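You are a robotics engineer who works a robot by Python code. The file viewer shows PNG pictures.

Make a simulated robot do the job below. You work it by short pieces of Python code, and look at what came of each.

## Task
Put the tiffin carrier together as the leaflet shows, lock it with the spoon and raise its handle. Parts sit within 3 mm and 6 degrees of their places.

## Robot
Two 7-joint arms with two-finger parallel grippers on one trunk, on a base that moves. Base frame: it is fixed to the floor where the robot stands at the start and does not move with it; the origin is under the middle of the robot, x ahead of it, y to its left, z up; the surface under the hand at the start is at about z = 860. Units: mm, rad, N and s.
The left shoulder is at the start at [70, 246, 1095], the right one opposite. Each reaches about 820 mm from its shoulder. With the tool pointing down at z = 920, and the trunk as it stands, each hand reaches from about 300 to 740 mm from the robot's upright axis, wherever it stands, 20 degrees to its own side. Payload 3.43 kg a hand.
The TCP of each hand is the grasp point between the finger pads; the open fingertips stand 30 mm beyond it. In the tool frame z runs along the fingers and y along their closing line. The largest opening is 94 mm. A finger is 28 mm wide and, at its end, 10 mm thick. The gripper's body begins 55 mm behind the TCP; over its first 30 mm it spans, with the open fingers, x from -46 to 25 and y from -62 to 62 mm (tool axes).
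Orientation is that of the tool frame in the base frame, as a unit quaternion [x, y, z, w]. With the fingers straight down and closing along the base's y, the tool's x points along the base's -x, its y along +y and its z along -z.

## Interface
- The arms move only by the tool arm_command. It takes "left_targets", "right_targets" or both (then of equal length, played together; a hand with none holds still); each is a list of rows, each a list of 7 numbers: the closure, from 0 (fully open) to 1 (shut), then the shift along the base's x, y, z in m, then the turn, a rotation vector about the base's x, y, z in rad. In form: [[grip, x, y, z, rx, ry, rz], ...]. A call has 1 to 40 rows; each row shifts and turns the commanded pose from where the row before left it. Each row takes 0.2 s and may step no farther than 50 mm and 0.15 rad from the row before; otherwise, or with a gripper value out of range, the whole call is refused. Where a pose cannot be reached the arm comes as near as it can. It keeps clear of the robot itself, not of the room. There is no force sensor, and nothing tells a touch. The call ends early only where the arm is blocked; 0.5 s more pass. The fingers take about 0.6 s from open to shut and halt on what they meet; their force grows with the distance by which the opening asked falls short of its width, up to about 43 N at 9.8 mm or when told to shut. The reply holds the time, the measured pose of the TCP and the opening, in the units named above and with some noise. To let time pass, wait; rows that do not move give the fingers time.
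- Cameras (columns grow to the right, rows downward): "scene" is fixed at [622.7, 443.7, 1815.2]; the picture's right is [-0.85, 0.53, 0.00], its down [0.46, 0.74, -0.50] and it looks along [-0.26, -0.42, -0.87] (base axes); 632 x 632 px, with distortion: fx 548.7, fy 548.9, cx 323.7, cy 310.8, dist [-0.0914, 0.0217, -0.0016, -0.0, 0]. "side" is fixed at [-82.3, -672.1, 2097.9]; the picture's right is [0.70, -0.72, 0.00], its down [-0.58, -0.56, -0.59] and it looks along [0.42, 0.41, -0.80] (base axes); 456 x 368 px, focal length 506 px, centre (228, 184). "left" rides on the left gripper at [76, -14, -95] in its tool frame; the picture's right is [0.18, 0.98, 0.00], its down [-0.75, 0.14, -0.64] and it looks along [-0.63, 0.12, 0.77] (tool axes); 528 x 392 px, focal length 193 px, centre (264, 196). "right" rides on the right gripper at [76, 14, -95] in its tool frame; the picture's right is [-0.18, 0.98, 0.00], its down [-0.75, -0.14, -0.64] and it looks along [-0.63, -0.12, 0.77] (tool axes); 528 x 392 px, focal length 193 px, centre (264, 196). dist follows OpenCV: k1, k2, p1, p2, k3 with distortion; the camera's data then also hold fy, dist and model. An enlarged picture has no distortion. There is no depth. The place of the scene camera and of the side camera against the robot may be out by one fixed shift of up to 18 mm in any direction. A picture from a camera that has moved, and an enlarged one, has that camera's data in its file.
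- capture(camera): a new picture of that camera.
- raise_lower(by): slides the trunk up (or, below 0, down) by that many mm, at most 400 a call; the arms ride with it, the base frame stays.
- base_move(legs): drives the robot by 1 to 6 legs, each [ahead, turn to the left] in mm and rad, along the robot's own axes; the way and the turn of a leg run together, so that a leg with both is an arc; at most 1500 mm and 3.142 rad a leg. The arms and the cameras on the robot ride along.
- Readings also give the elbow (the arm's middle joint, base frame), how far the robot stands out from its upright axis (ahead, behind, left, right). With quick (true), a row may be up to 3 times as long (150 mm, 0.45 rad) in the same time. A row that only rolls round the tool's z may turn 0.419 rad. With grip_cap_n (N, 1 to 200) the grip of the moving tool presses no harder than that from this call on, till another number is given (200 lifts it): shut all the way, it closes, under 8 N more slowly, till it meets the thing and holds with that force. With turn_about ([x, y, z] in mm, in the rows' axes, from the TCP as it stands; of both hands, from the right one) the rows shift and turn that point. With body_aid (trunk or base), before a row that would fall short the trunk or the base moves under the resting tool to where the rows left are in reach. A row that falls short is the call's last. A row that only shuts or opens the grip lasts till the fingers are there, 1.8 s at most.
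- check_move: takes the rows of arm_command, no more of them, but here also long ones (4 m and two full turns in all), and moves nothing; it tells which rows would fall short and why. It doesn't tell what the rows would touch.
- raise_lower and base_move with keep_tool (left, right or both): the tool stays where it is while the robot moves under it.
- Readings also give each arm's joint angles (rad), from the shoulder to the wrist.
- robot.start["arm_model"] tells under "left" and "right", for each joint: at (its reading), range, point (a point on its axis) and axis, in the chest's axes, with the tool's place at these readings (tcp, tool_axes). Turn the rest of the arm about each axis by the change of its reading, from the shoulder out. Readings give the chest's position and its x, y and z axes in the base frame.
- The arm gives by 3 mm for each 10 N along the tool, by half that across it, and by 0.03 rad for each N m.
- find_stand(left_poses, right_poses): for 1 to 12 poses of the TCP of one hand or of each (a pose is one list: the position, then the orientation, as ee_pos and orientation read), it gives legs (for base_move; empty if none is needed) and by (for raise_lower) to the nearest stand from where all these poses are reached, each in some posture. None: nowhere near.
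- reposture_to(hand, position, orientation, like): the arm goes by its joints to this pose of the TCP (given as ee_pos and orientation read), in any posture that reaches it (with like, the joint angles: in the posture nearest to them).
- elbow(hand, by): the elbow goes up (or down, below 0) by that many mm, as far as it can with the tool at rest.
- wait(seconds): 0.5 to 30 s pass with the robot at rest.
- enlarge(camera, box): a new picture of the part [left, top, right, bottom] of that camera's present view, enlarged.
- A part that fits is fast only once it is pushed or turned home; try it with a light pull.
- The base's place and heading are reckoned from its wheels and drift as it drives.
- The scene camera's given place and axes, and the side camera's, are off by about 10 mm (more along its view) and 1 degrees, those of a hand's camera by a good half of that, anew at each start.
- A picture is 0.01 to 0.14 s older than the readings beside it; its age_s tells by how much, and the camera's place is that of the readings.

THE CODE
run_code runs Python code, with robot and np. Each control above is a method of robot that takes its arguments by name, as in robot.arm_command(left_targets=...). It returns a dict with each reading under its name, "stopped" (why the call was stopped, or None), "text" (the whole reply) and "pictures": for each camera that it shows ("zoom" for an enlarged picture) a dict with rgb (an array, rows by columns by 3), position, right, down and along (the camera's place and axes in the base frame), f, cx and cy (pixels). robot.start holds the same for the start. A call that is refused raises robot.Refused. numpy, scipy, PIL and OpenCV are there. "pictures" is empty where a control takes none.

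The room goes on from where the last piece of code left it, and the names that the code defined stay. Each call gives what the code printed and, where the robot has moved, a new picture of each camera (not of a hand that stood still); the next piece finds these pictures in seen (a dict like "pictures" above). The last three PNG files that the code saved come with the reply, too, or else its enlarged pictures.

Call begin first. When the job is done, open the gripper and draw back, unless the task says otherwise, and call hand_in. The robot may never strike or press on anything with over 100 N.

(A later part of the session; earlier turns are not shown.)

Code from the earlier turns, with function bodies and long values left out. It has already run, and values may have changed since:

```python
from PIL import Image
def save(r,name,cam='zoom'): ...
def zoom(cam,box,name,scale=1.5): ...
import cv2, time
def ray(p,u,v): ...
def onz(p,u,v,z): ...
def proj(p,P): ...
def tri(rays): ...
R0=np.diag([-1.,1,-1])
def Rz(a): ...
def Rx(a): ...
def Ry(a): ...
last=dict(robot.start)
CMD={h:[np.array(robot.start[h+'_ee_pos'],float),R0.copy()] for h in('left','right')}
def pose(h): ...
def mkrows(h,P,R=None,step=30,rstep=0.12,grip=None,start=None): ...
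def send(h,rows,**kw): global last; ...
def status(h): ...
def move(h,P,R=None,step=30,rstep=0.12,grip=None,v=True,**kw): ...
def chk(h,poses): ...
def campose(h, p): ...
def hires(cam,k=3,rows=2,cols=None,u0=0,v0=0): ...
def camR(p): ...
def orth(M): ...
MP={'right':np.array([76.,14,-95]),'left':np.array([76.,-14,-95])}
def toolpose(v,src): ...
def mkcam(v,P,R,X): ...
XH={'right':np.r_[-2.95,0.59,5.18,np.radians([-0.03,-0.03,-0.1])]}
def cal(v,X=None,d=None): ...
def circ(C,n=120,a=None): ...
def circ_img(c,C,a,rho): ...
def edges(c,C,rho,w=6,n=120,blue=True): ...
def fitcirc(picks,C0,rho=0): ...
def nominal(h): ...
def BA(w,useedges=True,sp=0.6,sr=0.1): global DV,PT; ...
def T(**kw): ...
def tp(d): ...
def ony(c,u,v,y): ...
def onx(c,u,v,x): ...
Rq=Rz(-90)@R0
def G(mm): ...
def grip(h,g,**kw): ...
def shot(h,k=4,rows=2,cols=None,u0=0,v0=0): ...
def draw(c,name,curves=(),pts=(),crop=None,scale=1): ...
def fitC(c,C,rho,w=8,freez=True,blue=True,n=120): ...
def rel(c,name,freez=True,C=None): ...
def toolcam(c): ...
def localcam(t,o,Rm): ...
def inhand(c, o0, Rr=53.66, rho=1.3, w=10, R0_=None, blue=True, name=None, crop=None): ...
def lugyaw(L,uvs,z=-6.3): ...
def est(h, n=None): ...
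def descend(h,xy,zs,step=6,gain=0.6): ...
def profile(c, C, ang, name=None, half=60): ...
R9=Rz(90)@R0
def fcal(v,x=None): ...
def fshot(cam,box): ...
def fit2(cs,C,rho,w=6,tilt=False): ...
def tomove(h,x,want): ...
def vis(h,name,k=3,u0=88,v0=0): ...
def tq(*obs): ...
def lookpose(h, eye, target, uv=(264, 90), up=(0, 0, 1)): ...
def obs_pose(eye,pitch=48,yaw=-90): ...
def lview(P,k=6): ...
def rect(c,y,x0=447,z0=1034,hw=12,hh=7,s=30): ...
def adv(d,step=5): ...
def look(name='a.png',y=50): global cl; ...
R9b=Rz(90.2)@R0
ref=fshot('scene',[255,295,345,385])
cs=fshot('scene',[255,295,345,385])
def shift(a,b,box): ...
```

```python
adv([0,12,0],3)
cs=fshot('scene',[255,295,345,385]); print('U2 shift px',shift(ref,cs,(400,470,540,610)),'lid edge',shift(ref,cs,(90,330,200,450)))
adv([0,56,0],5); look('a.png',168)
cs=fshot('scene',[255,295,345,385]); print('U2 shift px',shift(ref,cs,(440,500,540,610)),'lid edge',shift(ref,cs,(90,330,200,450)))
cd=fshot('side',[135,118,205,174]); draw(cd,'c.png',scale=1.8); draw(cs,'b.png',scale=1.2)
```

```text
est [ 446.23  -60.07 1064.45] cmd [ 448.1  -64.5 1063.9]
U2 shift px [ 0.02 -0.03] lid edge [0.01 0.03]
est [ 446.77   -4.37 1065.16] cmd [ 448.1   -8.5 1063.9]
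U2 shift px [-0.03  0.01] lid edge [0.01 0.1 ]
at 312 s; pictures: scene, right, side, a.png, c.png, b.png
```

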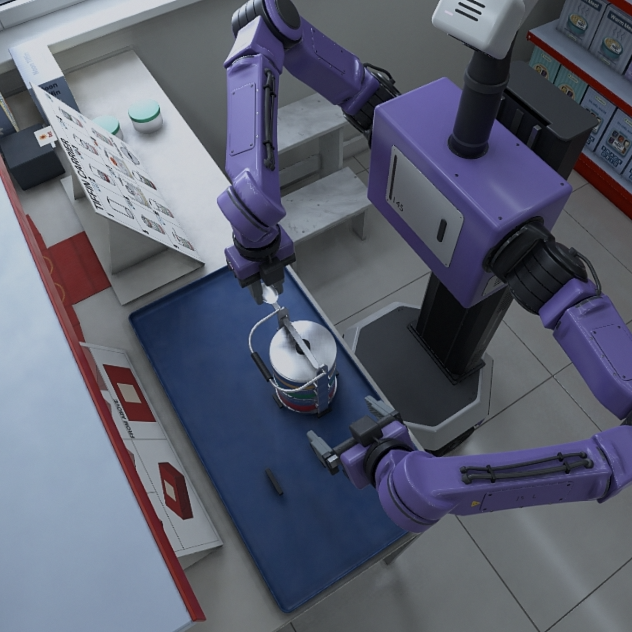

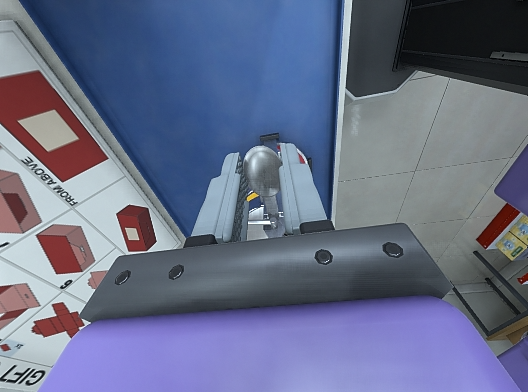

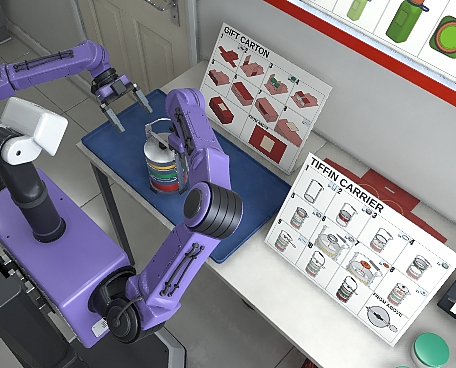

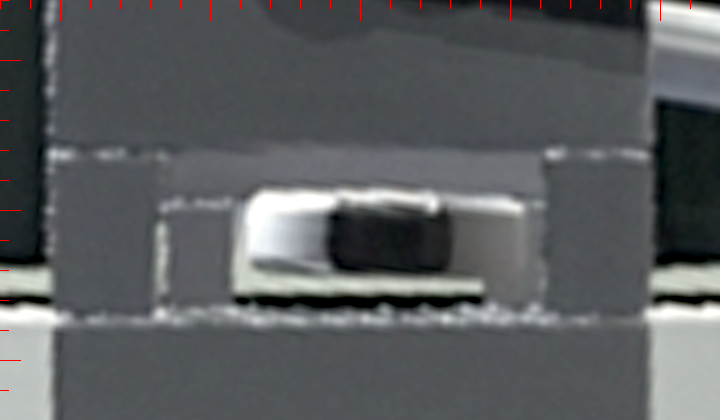

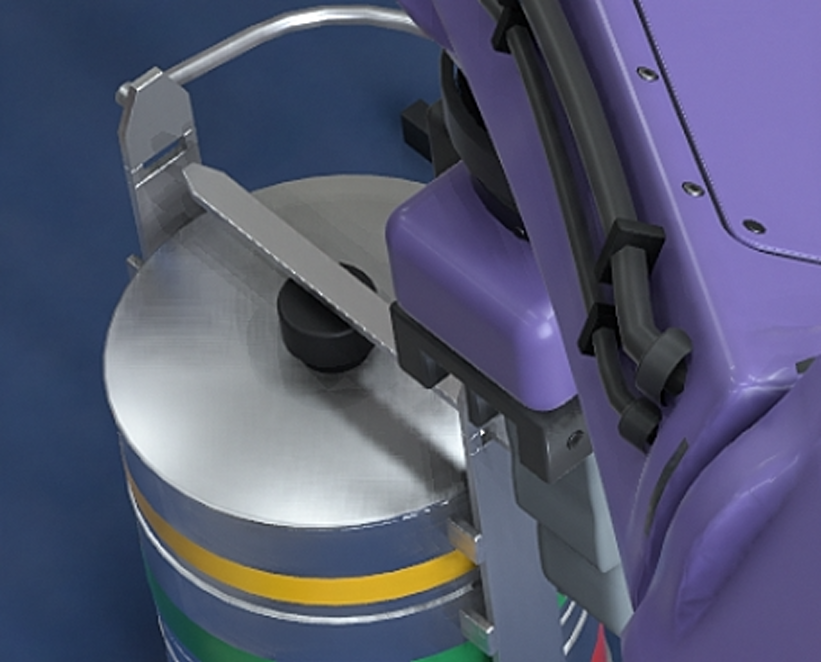

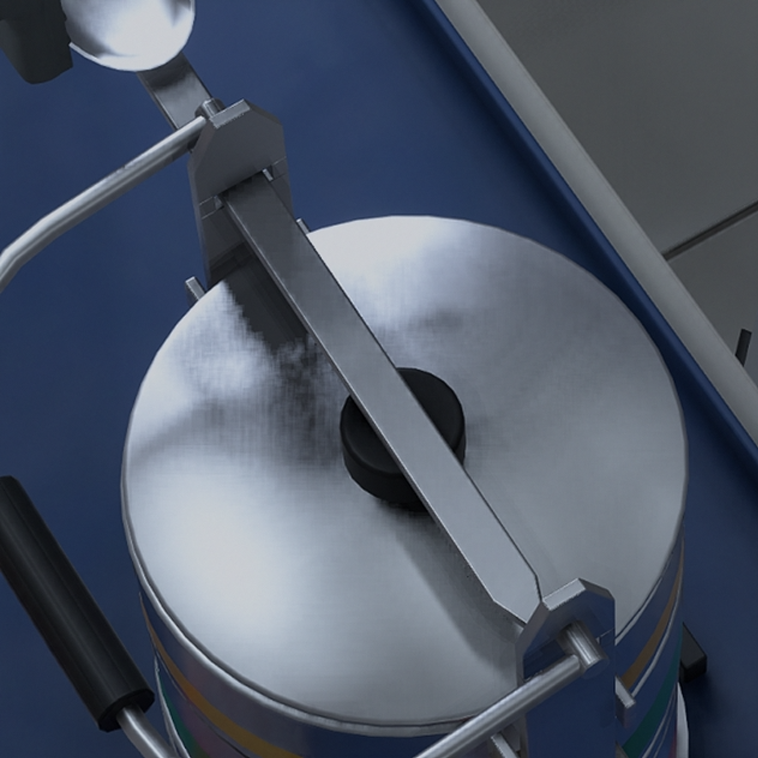

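```python
print('neck',[onz(cs,u/1.2,v/1.2,1035.5).round(1) for u,v in((139,73),(183,54))],'shoulder',[onz(cs,u/1.2,v/1.2,1035.5).round(1) for u,v in((495,599),(538,573))])
move('right',CMD['right'][0]+[-0.2,9,0],Rz(90.4)@R0,step=3,v=False); print(est('right')); look('a.png',170)
cs=fshot('scene',[255,295,345,385]); sh=shift(ref,cs,(440,500,540,610)); print('U2 shift px',sh)
if np.abs(sh).max()<1.0:
    adv([0,12,0],3); look('b.png',178)
    cs=fshot('scene',[255,295,345,385]); print('U2 shift px',shift(ref,cs,(400,470,500,560)))
cs=fshot('scene',[250,285,350,385]); draw(cs,'c.png',scale=1.5)
```

```text
neck [array([ 451.9,   18.9, 1035.5]), array([ 442.4,   19.8, 1035.5])] shoulder [array([ 452.3,  153.5, 1035.5]), array([ 442.8,  153.3, 1035.5])]
[ 447.22    5.53 1065.24]
U2 shift px [0.04 0.02]
est [ 446.24   16.96 1064.16] cmd [ 447.9   12.5 1063.9]
U2 shift px [0.02 0.08]
at 314 s; pictures: scene, right, side, a.png, b.png, c.png
```

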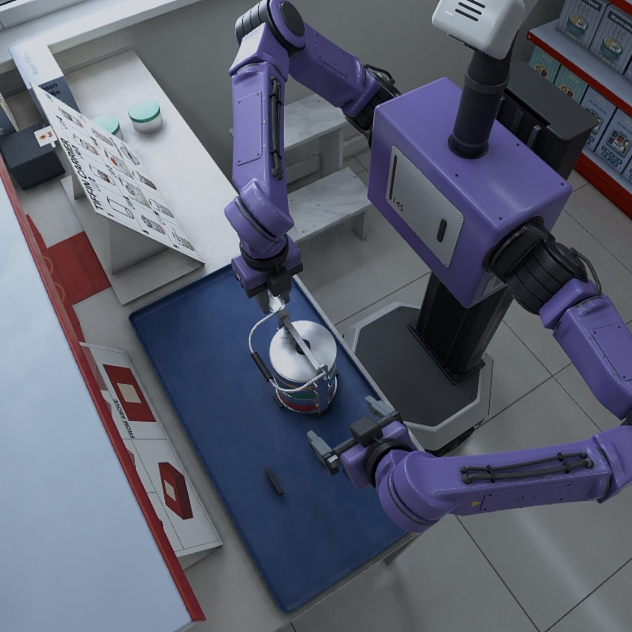

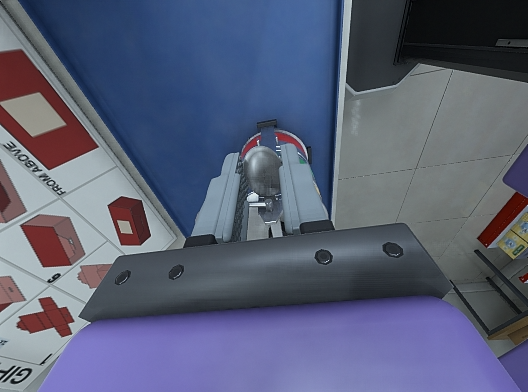

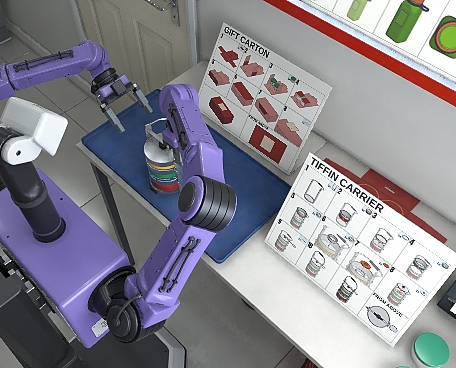

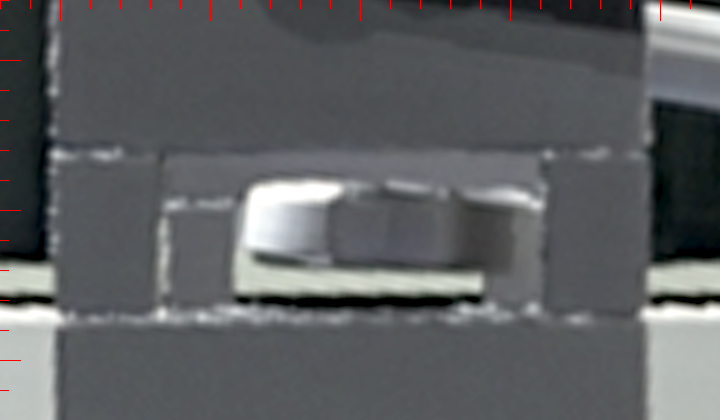

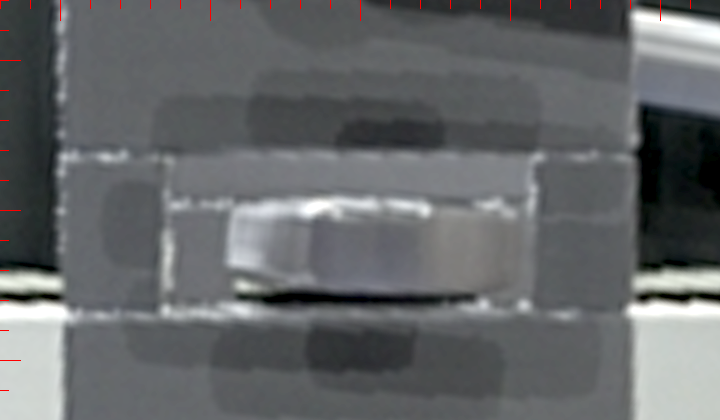

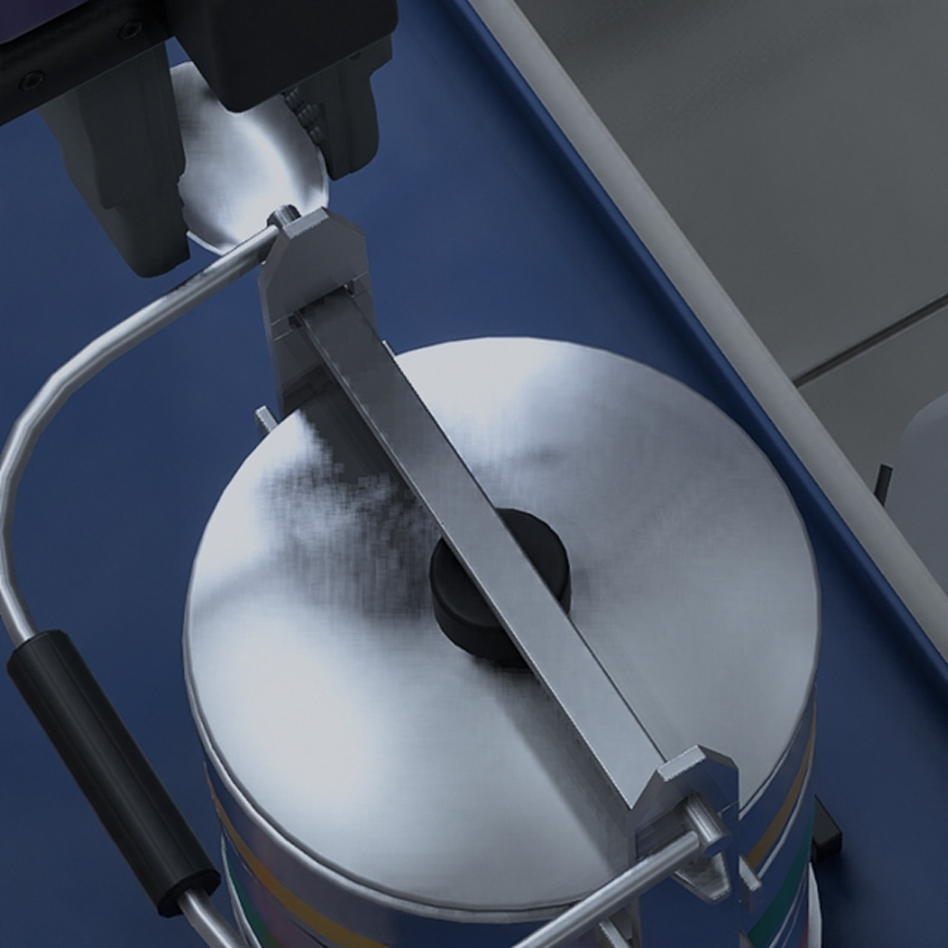

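```python
def tipshot():
    return fshot('scene',[295,350,345,400])
def frameshift():
    cs=fshot('scene',[255,295,345,385]); return shift(ref,cs,(400,470,500,560))
print('tip',onz(cs,718/1.5,896/1.5,1035.3))
ims=[]
r0=shot('right',6,1,1,222,160); ims.append(r0['rgb'])
for k in range(3):
    adv([0,1.8,0],3); s=frameshift(); print('U2 shift',s)
    r1=shot('right',6,1,1,222,160); ims.append(r1['rgb'])
    if np.abs(s).max()>0.35: break
while len(ims)<4: ims.append(ims[0]*0)
Image.fromarray(np.vstack([np.hstack(ims[:2]),np.hstack(ims[2:])])).save('a.png')
ct=tipshot(); draw(ct,'b.png',scale=1.0)
```

```text
tip [ 448.54  182.67 1035.3 ]
est [ 447.43   19.01 1065.12] cmd [ 447.9   14.3 1063.9]
U2 shift [0.04 0.06]
est [ 447.68   21.13 1064.51] cmd [ 447.9   16.1 1063.9]
U2 shift [-0.03  0.04]
est [ 446.82   22.25 1064.43] cmd [ 447.9   17.9 1063.9]
U2 shift [0.04 0.08]
at 316 s; pictures: scene, right, side, a.png, b.png
```

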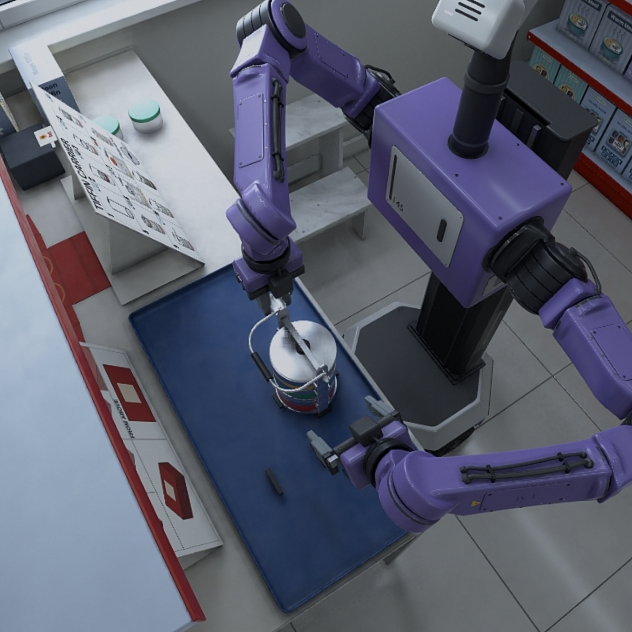

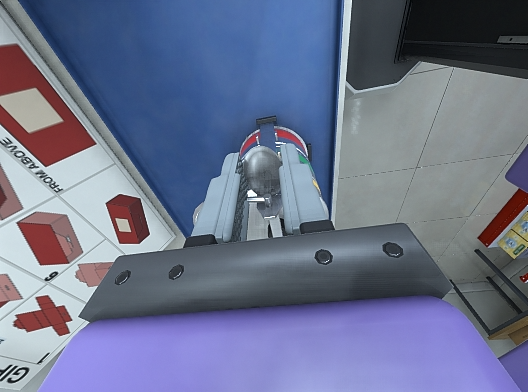

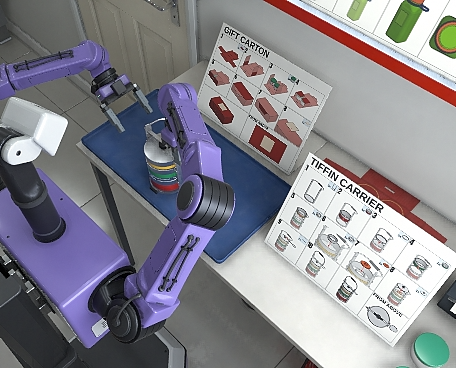

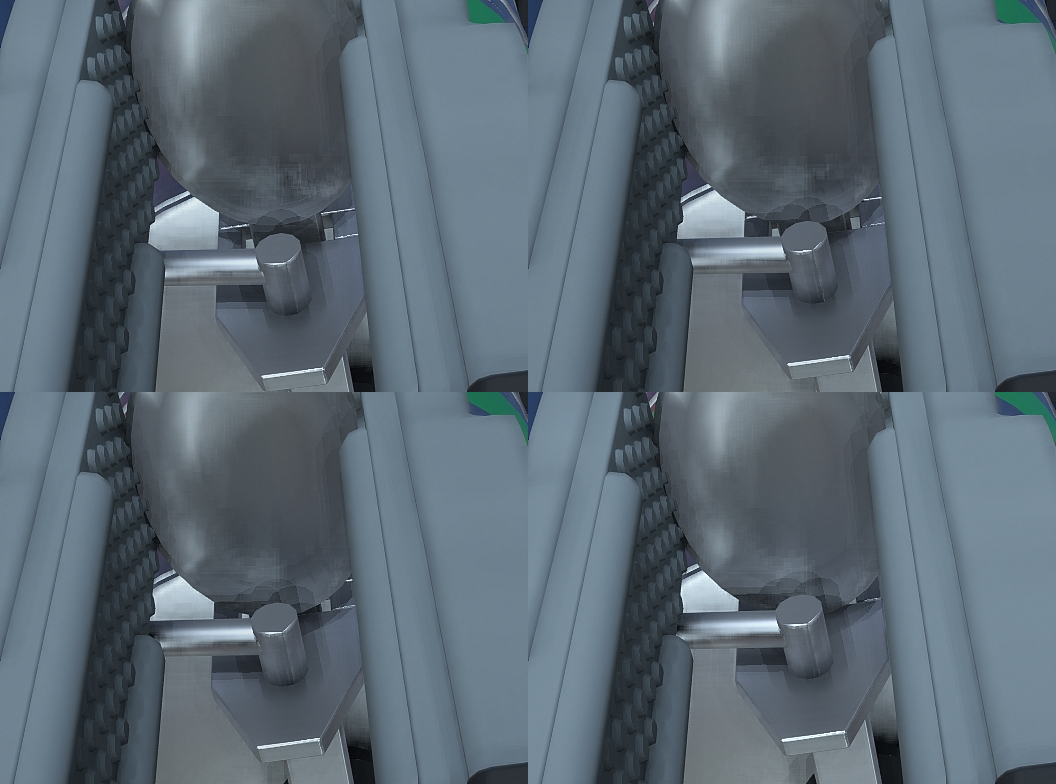

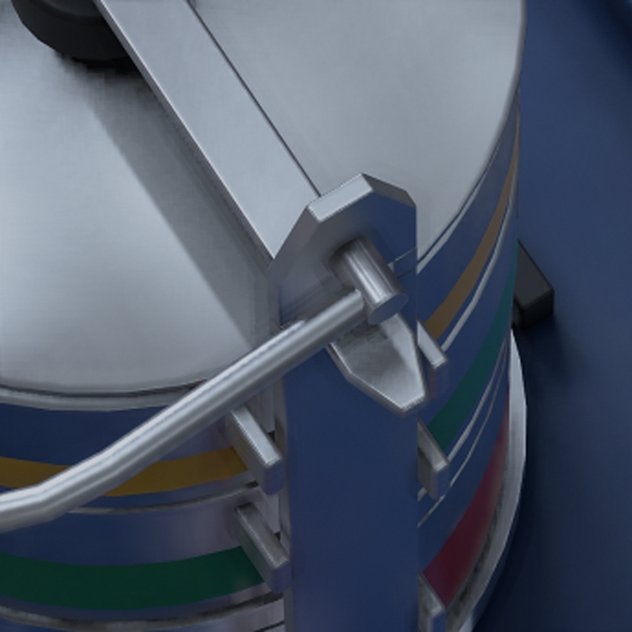

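```python
im=np.array(Image.open('y2.png'))
Hm=cv2.getPerspectiveTransform(np.float32([(436,127),(963,541),(686,889),(186,483)]),np.float32([(0,0),(1500,0),(1500,1100),(0,1100)]))
w=cv2.warpPerspective(im,Hm,(1500,1100),flags=cv2.INTER_CUBIC)[430:830]
w=np.ascontiguousarray(w)
for k in range(0,1500,50): cv2.line(w,(k,0),(k,10 if k%250 else 25),(255,0,0),1)
Image.fromarray(w).save('a.png')
print('tip',onz(ct,415,402,1035.3),'pin end',onz(ct,388,306,1047.6))
```

```text
tip [ 447.76  187.47 1035.3 ] pin end [ 446.6   179.58 1047.6 ]
at 316 s; pictures: a.png
```

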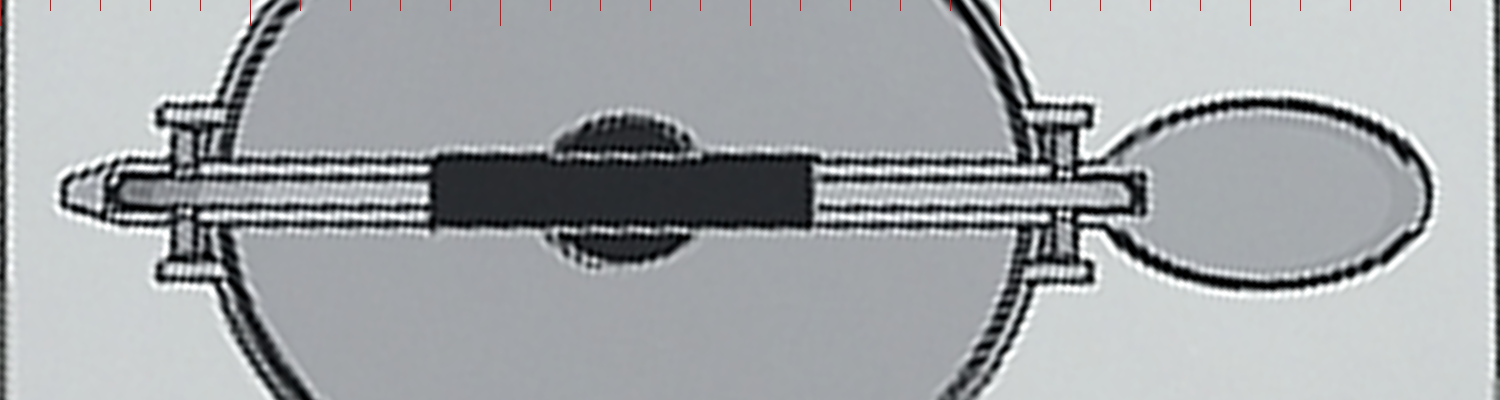

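```python
adv([-0.3,-1.9,-0.4],3); print('U2 shift',frameshift())
ct1=tipshot()
grip('right',G(40))
adv([0,-12,10],5); adv([0,-60,50],20)
ct2=tipshot(); print('U2 shift',frameshift())
Image.fromarray(np.hstack([ct1['rgb'],ct2['rgb']])).save('a.png')
cs=fshot('scene',[240,280,360,400]); draw(cs,'b.png',scale=1.5)
look('c.png',178)
```

```text
est [ 446.6    21.3  1064.53] cmd [ 447.6   16.  1063.5]
U2 shift [-0.08  0.05]
opening 40.3
est [ 446.6     9.25 1074.59] cmd [ 447.6    4.  1073.5]
est [ 446.78  -50.08 1125.26] cmd [ 447.6  -56.  1123.5]
U2 shift [-0.12  0.01]
at 320 s; pictures: scene, right, side, a.png, b.png, c.png
```

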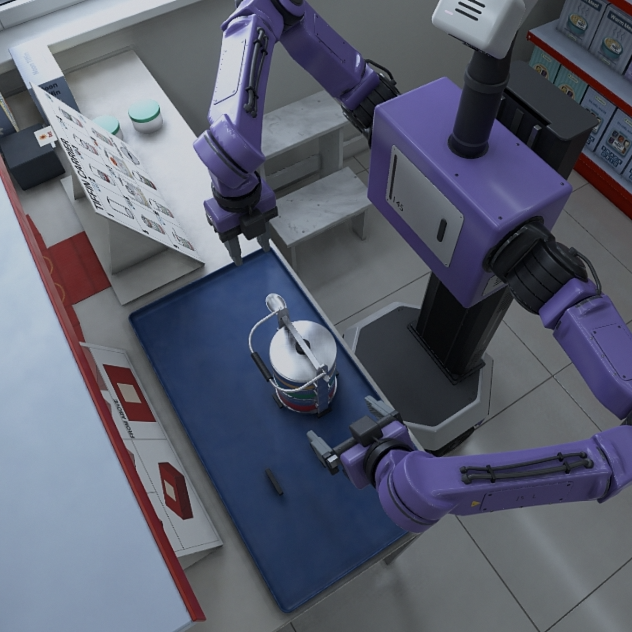

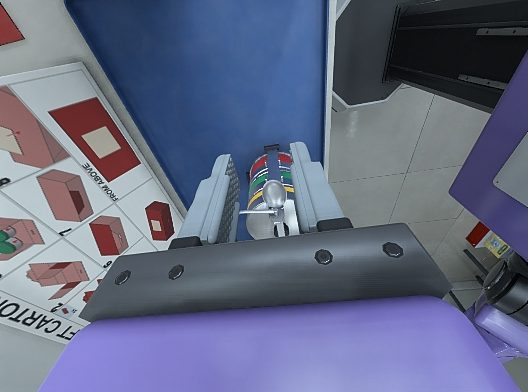

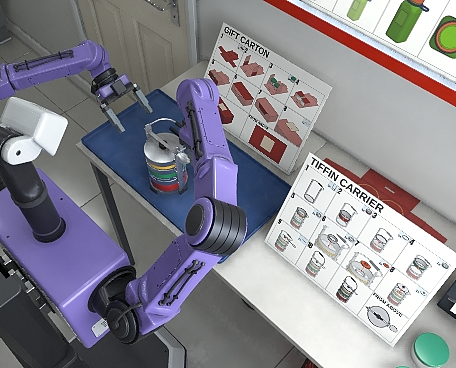

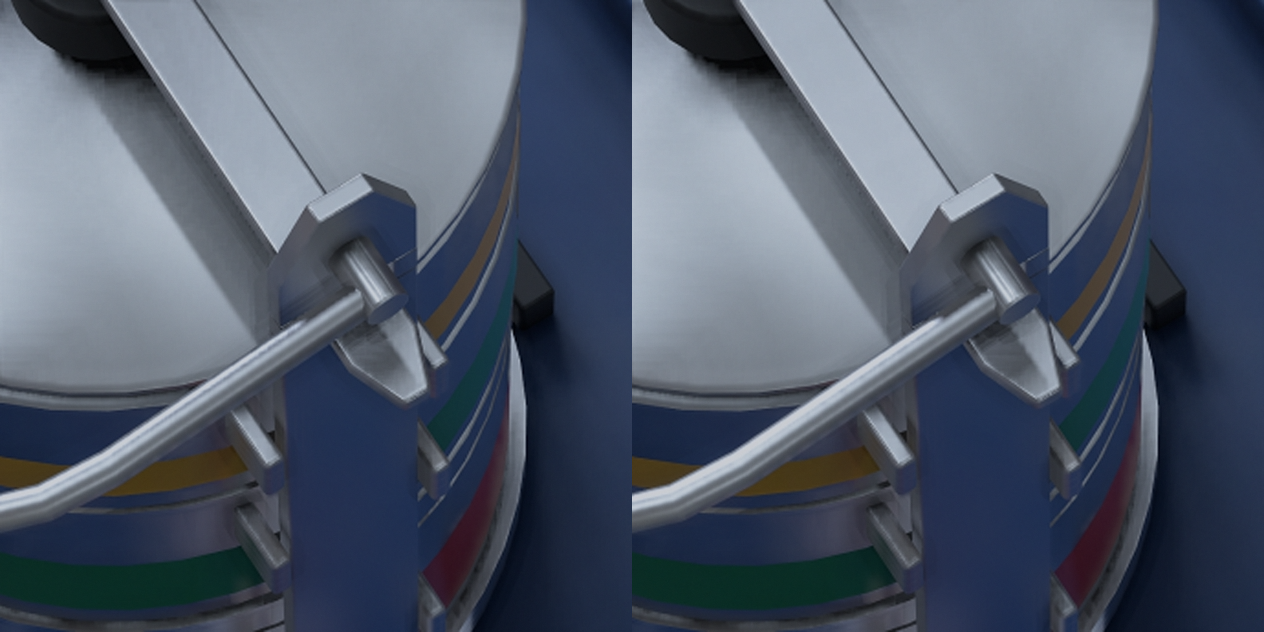

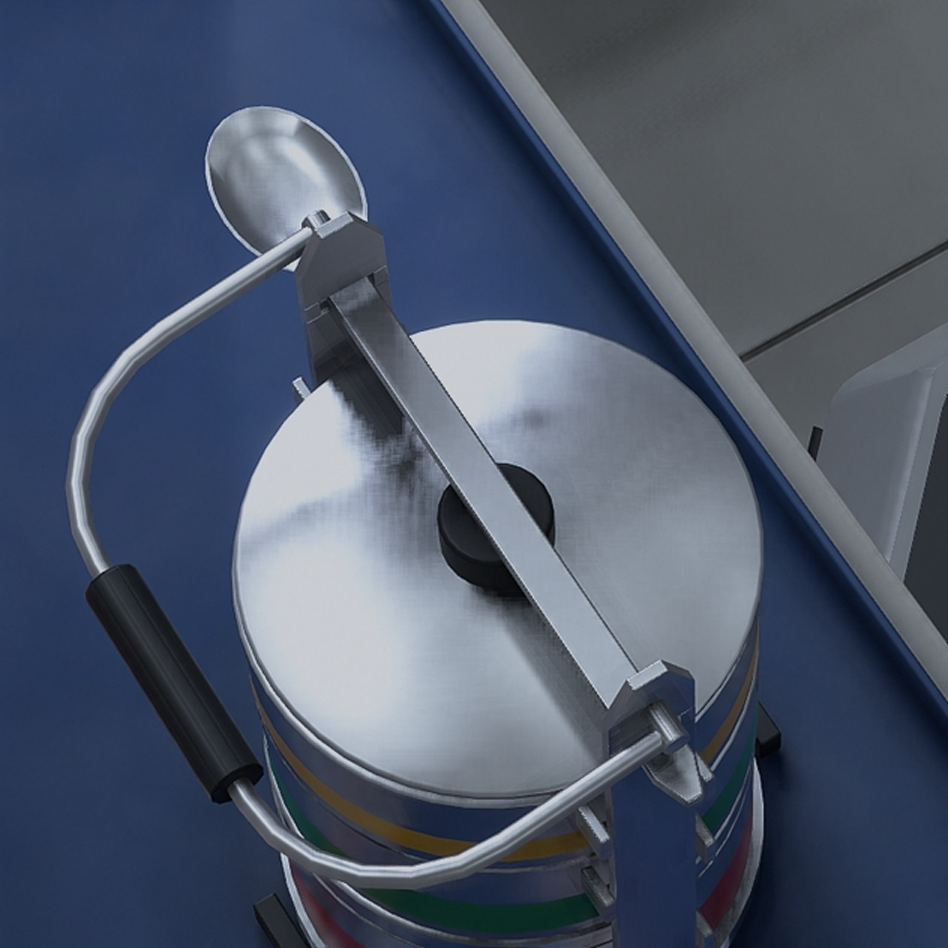

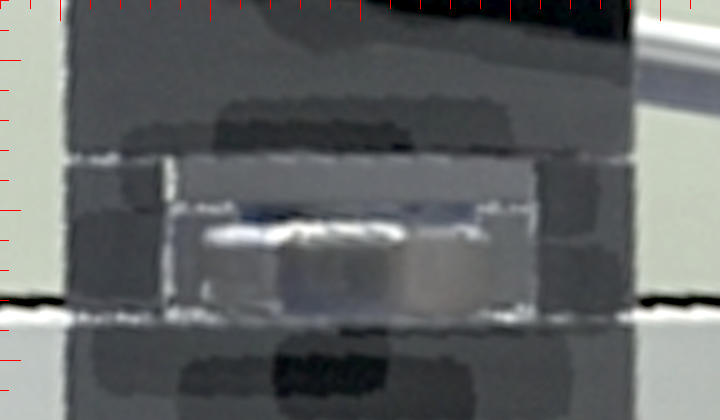

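```python
print('tip',onz(ct2,414,396,1034.4))
move('right',[450,-180,1130],R9,v=False,grip=0)
PIV=np.array([446.5,110.0,1047.6]); RH=74.7
def hpose(phi,tau,depth=17):
    Cg=PIV+RH*np.array([np.cos(np.radians(phi)),0,np.sin(np.radians(phi))]); R=Ry(tau)@Rq
    return Cg-R[:,2]*depth,R
move('left',[470,300,1150],Rq,v=False,grip=G(26))
for t0,t1 in((45,-54),(40,-40),(35,-30)):
    ph=np.linspace(-9,90,8); ta=np.linspace(t0,t1,8)
    P0,Rr=hpose(-9,t0)
    print(t0,t1); chk('left',[(P0-Rr[:,2]*50+[0,0,30],Rr)]+[hpose(p,t) for p,t in zip(ph,ta)]+[hpose(90,t1,60)])
```

```text
tip [ 447.23  186.41 1034.4 ]
45 -54
left hand would fall short: row 1, 2 (row 1: joint 6 at its end (1 is at the shoulder); short by 72.0 mm and 0.262 rad; another posture of the arm reaches the last pose; with body_aid the robot looks for a place from which the rows are in reach)
40 -40
left hand would fall short: row 1, 2 (row 1: joint 6 at its end (1 is at the shoulder); short by 58.0 mm and 0.192 rad; another posture of the arm reaches the last pose; with body_aid the robot looks for a place from which the rows are in reach)
35 -30
left hand would fall short: row 1, 2 (row 1: joint 6 at its end (1 is at the shoulder); short by 41.0 mm and 0.122 rad; another posture of the arm reaches the last pose; with body_aid the robot looks for a place from which the rows are in reach)
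at 323 s; pictures: scene, right, left, side
```

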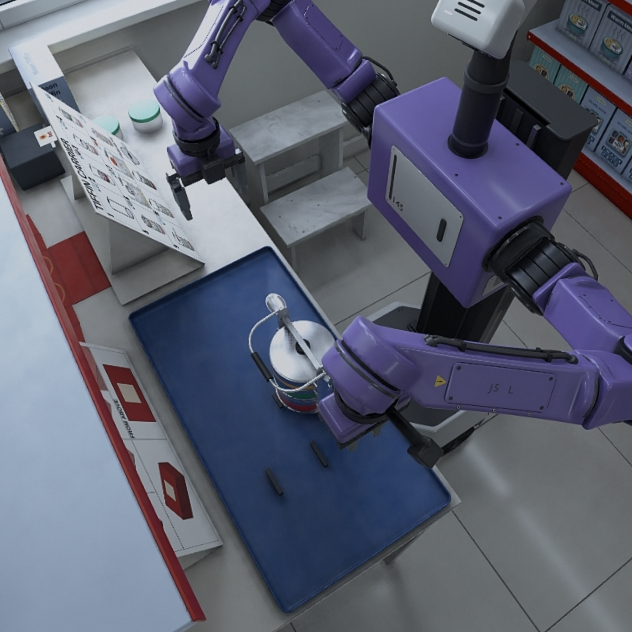

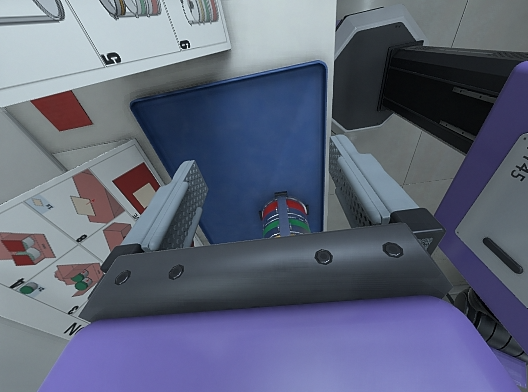

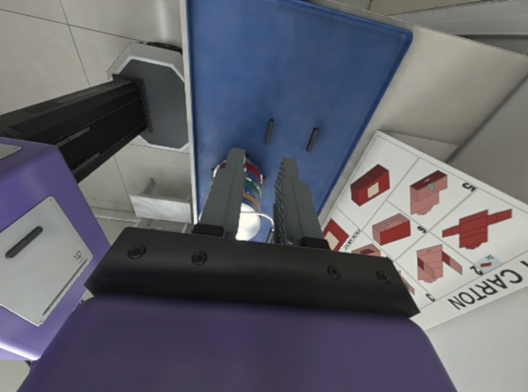

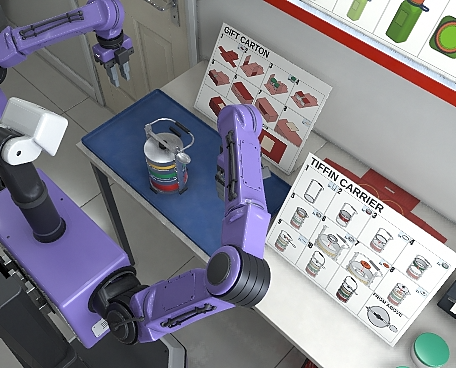

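```python
t0,t1=18,-50
ph=np.linspace(-9,90,8); ta=np.linspace(t0,t1,8); P0,Rr=hpose(-9,t0)
r=chk('left',[(P0-Rr[:,2]*70,Rr)]+[hpose(p,t) for p,t in zip(ph,ta)]+[hpose(90,t1,60)])
Rro=Rx(60)@R9; Pro=np.array([455,-215,1060])-Rro@(MP['right']+XH['right'][:3]); print(Pro,Pro+Rro[:,2]*30)
r2=chk('right',[(Pro,Rro)])
if 'every row' in r2['text']: move('right',Pro,Rro)
if 'every row' in r['text']:
    off=np.array([1.2,2.3,-0.5])
    move('left',P0-Rr[:,2]*70-off,Rr); off=est('left')-CMD['left'][0]; print(off)
    move('left',P0-Rr[:,2]*28-off,Rr,step=10); off=est('left')-CMD['left'][0]; print(off)
    c=shot('left',3,2,2,88,30); draw(c,'a.png',pts=[[520.3,83.3,1035.8],[520.3,136.6,1035.8]])
    def rview(P,k=3):
        c=shot('right',1,1,1); u=proj(c,P)[0]; return shot('right',k,1,1,u[0]-264/k,u[1]-196/k)
    cr=rview([470,110,1070]); im=rect(cr,110,x0=470,z0=1075,hw=90,hh=80,s=5); Image.fromarray(im).save('b.png')
```

```text
every row is in reach
[ 469.46  -98.96 1077.71] [ 469.46  -72.98 1062.71]
every row is in reach
right pos [ 467.4  -95.2 1079. ] err [-2.06  3.76  1.29] rot err deg [-0.13 -0.08  0.14] open 94.0 q [ 2.13  1.05  1.16  1.92 -0.14 -1.03 -0.83]
left pos [ 544.5  111.7 1119.5] err [-1.46  4.    0.34] rot err deg [-0.17 -0.26 -0.05] open 26.1 q [ 2.22  0.16  0.94  0.9   0.33 -2.44 -0.04]
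[-1.13  3.86 -1.42]
left pos [ 536.1  109.2 1079.7] err [ 0.79  3.06 -0.43] rot err deg [-0.12 -0.18 -0.23] open 26.1 q [ 2.21  0.23  0.96  1.08  0.16 -2.24 -0.13]
[ 1.02  2.79 -1.7 ]
at 329 s; pictures: scene, right, left, side, a.png, b.png
```

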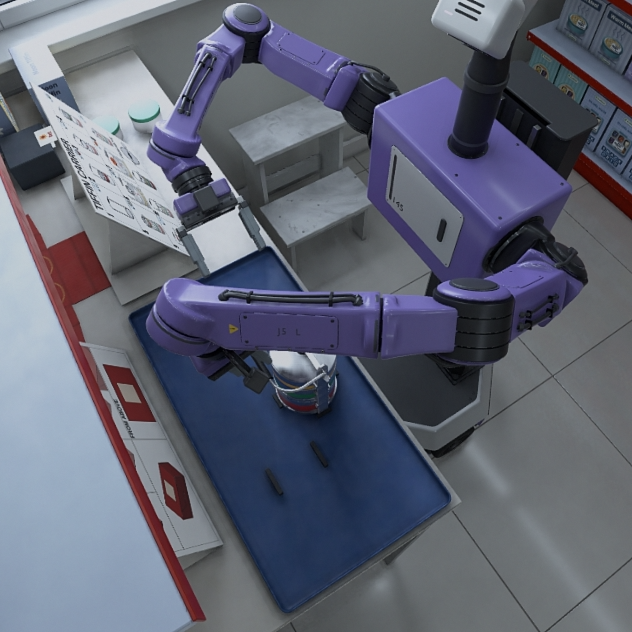

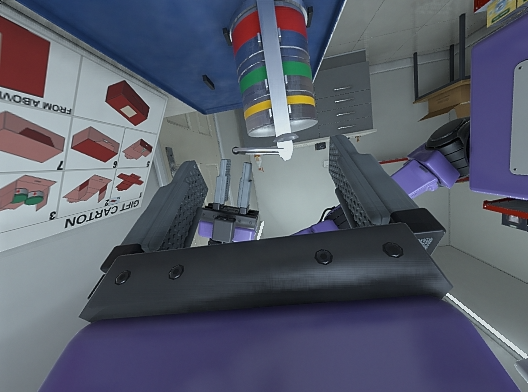

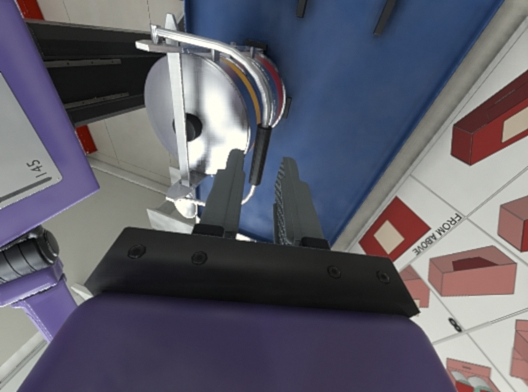

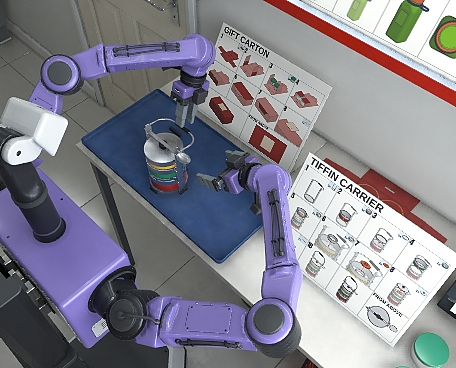

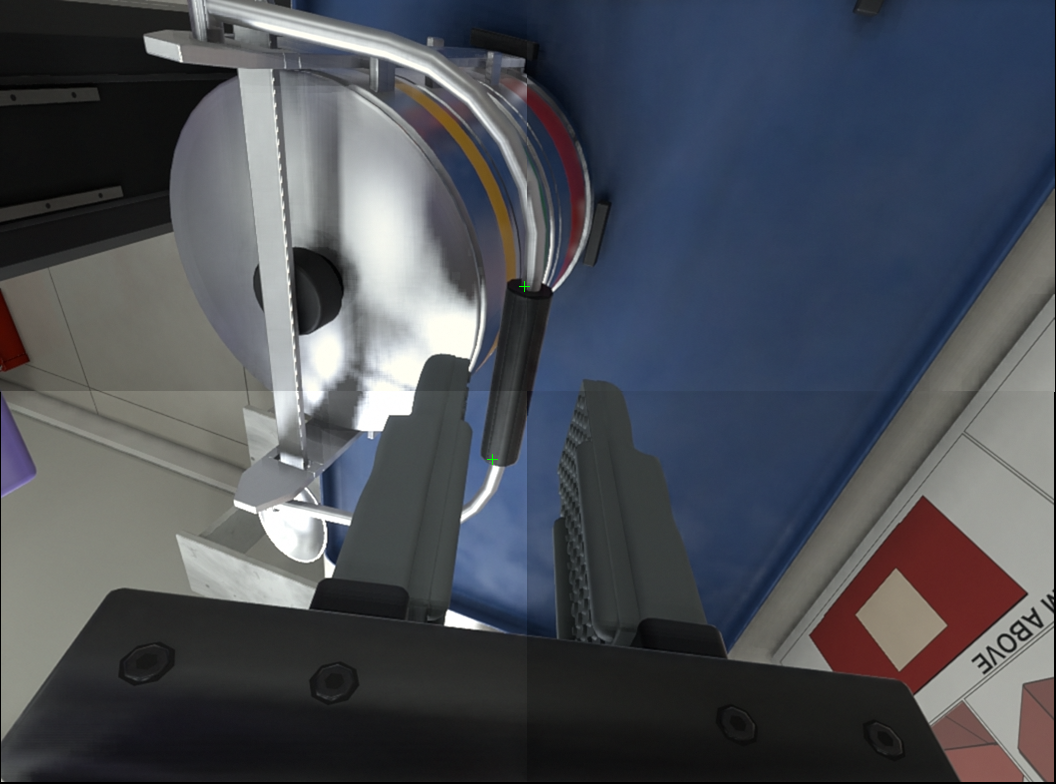

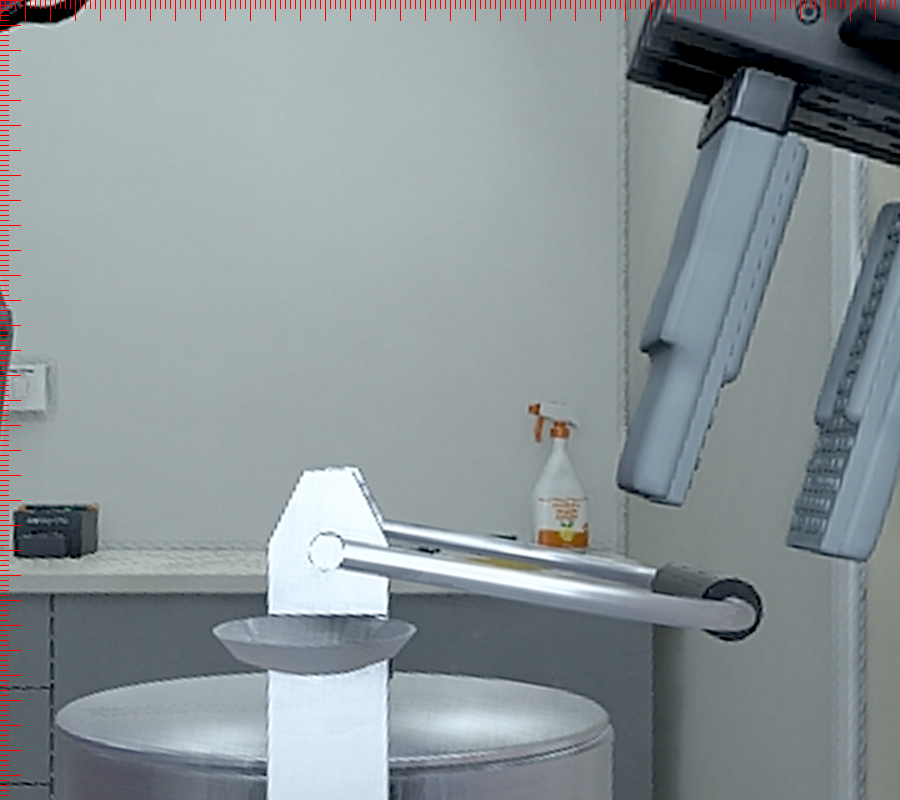

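```python
PIV=np.array([446.7,110.0,1047.8]); RH=74.6
off=np.array([0.7,2.9,-1.2])
P0,Rr=hpose(-9.3,t0)
move('left',P0-off,Rr,step=6); print(est('left')-P0)
def rimg(): 
    return rect(rview([460,110,1075]),110,x0=460,z0=1080,hw=85,hh=75,s=4)
i0=rimg()
grip('left',1.0,grip_cap_n=10)
def arc(pa,pb,stepdeg=3):
    n=int(np.ceil(abs(pb-pa)/stepdeg)); rows=[]; st=CMD['left']
    for p in np.linspace(pa,pb,n+1)[1:]:
        P,R=hpose(p,t0+(t1-t0)*(p+9.3)/99.3); P=P-off
        rr,_=mkrows('left',P,R,start=st); rows+=rr; st=[P,R]
    ok=send('left',rows)
    if ok: CMD['left']=st
    print(pb,'err',est('left')-(st[0]+off),last['left_opening'],np.array(last['left_joint angles']))
arc(-9.3,20)
i1=rimg(); Image.fromarray(np.hstack([i0,i1])).save('a.png')
```

```text
left pos [ 525.8  111.5 1053.2] err [0.93 4.4  0.09] rot err deg [-0.09 -0.18 -0.07] open 26.1 q [ 2.19  0.29  0.98  1.2   0.05 -2.13 -0.14]
[ 0.1   0.72 -0.29]
opening 11.1
20 err [ 0.8   0.31 -0.48] 11.0 [ 2.36  0.45  1.05  1.51 -0.33 -1.81 -0.15]
at 335 s; pictures: scene, left, side, a.png
```

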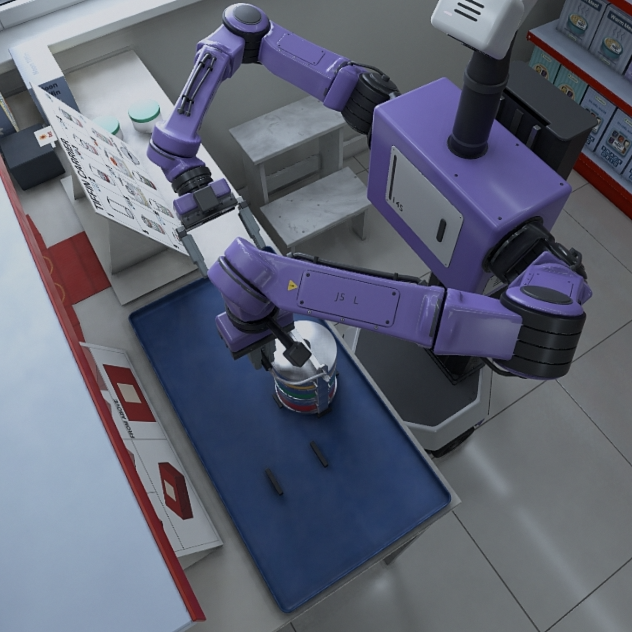

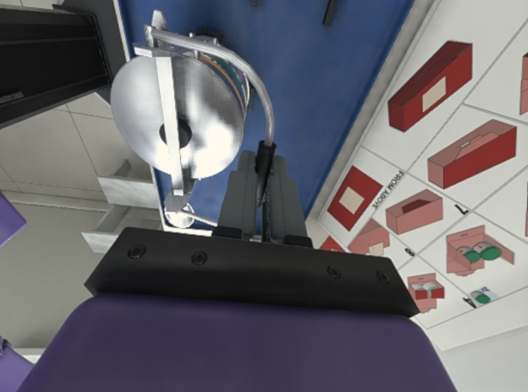

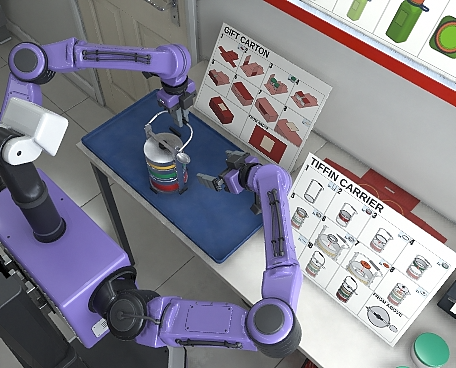

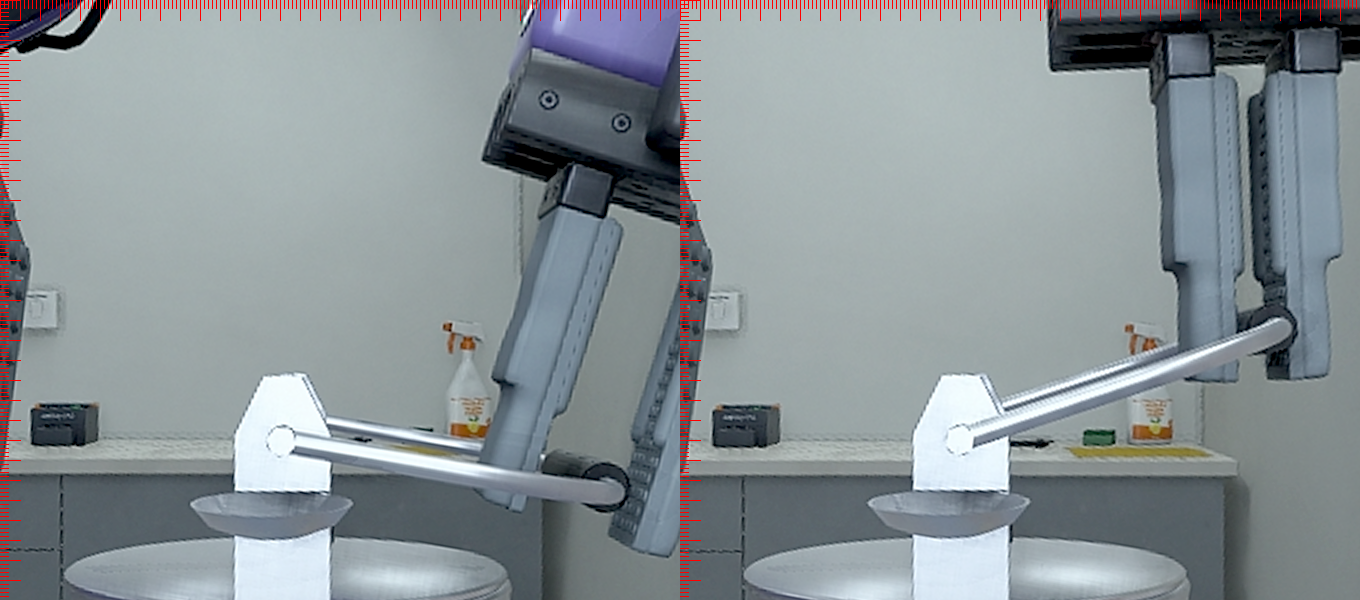

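```python
arc(20,55); i0=rimg(); print(last['left_elbow'])
arc(55,85); i1=rimg(); Image.fromarray(np.hstack([i0,i1])).save('a.png')
```

```text
55 err [ 0.47 -0.67  0.76] 11.0 [ 2.57  0.62  1.08  1.92 -0.76 -1.54  0.02]
[217.6, 392.4, 1298.5]
85 err [ 0.92 -1.36  2.43] 11.0 [ 2.71  0.73  1.1   2.27 -1.13 -1.46  0.33]
at 340 s; pictures: scene, left, side, a.png
```

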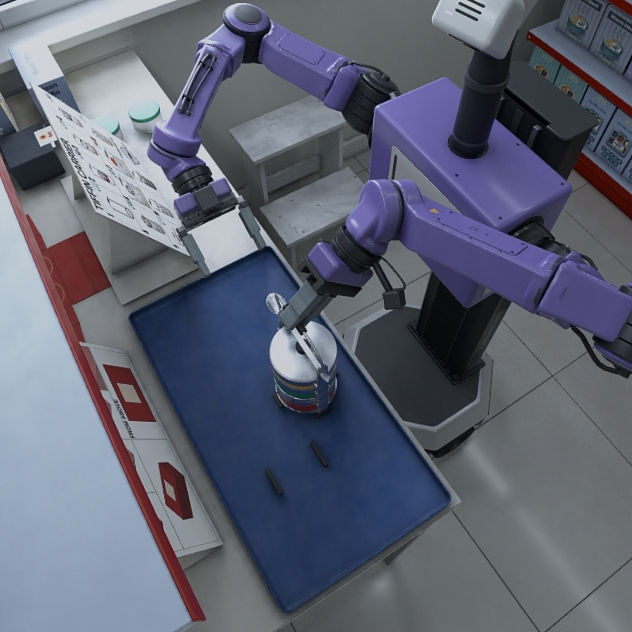

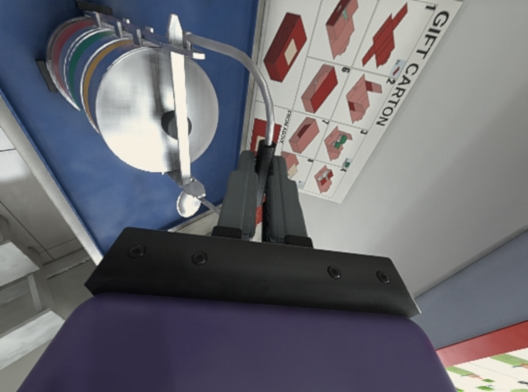

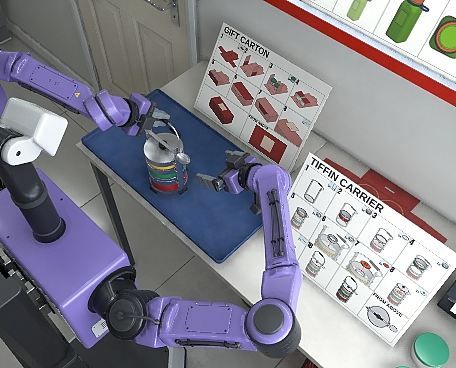

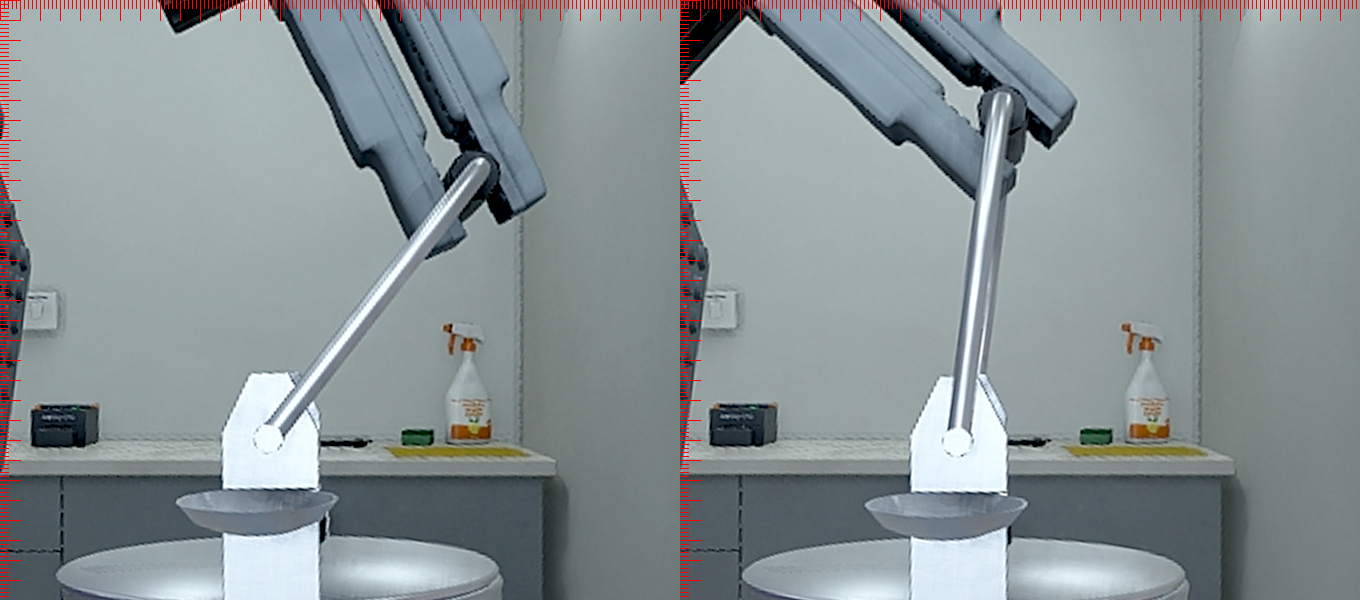

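```python
arc(85,91.5,2); i0=rimg(); Image.fromarray(i0).save('a.png')
cs=fshot('scene',[255,295,345,385]); print('shift U2',shift(ref,cs,(440,530,540,630)))
```

```text
91.5 err [ 0.64 -1.48  2.1 ] 11.0 [ 2.66  0.77  1.16  2.34 -1.22 -1.52  0.43]
shift U2 [ 1.26 -0.63]
at 341 s; pictures: scene, left, side, a.png
```

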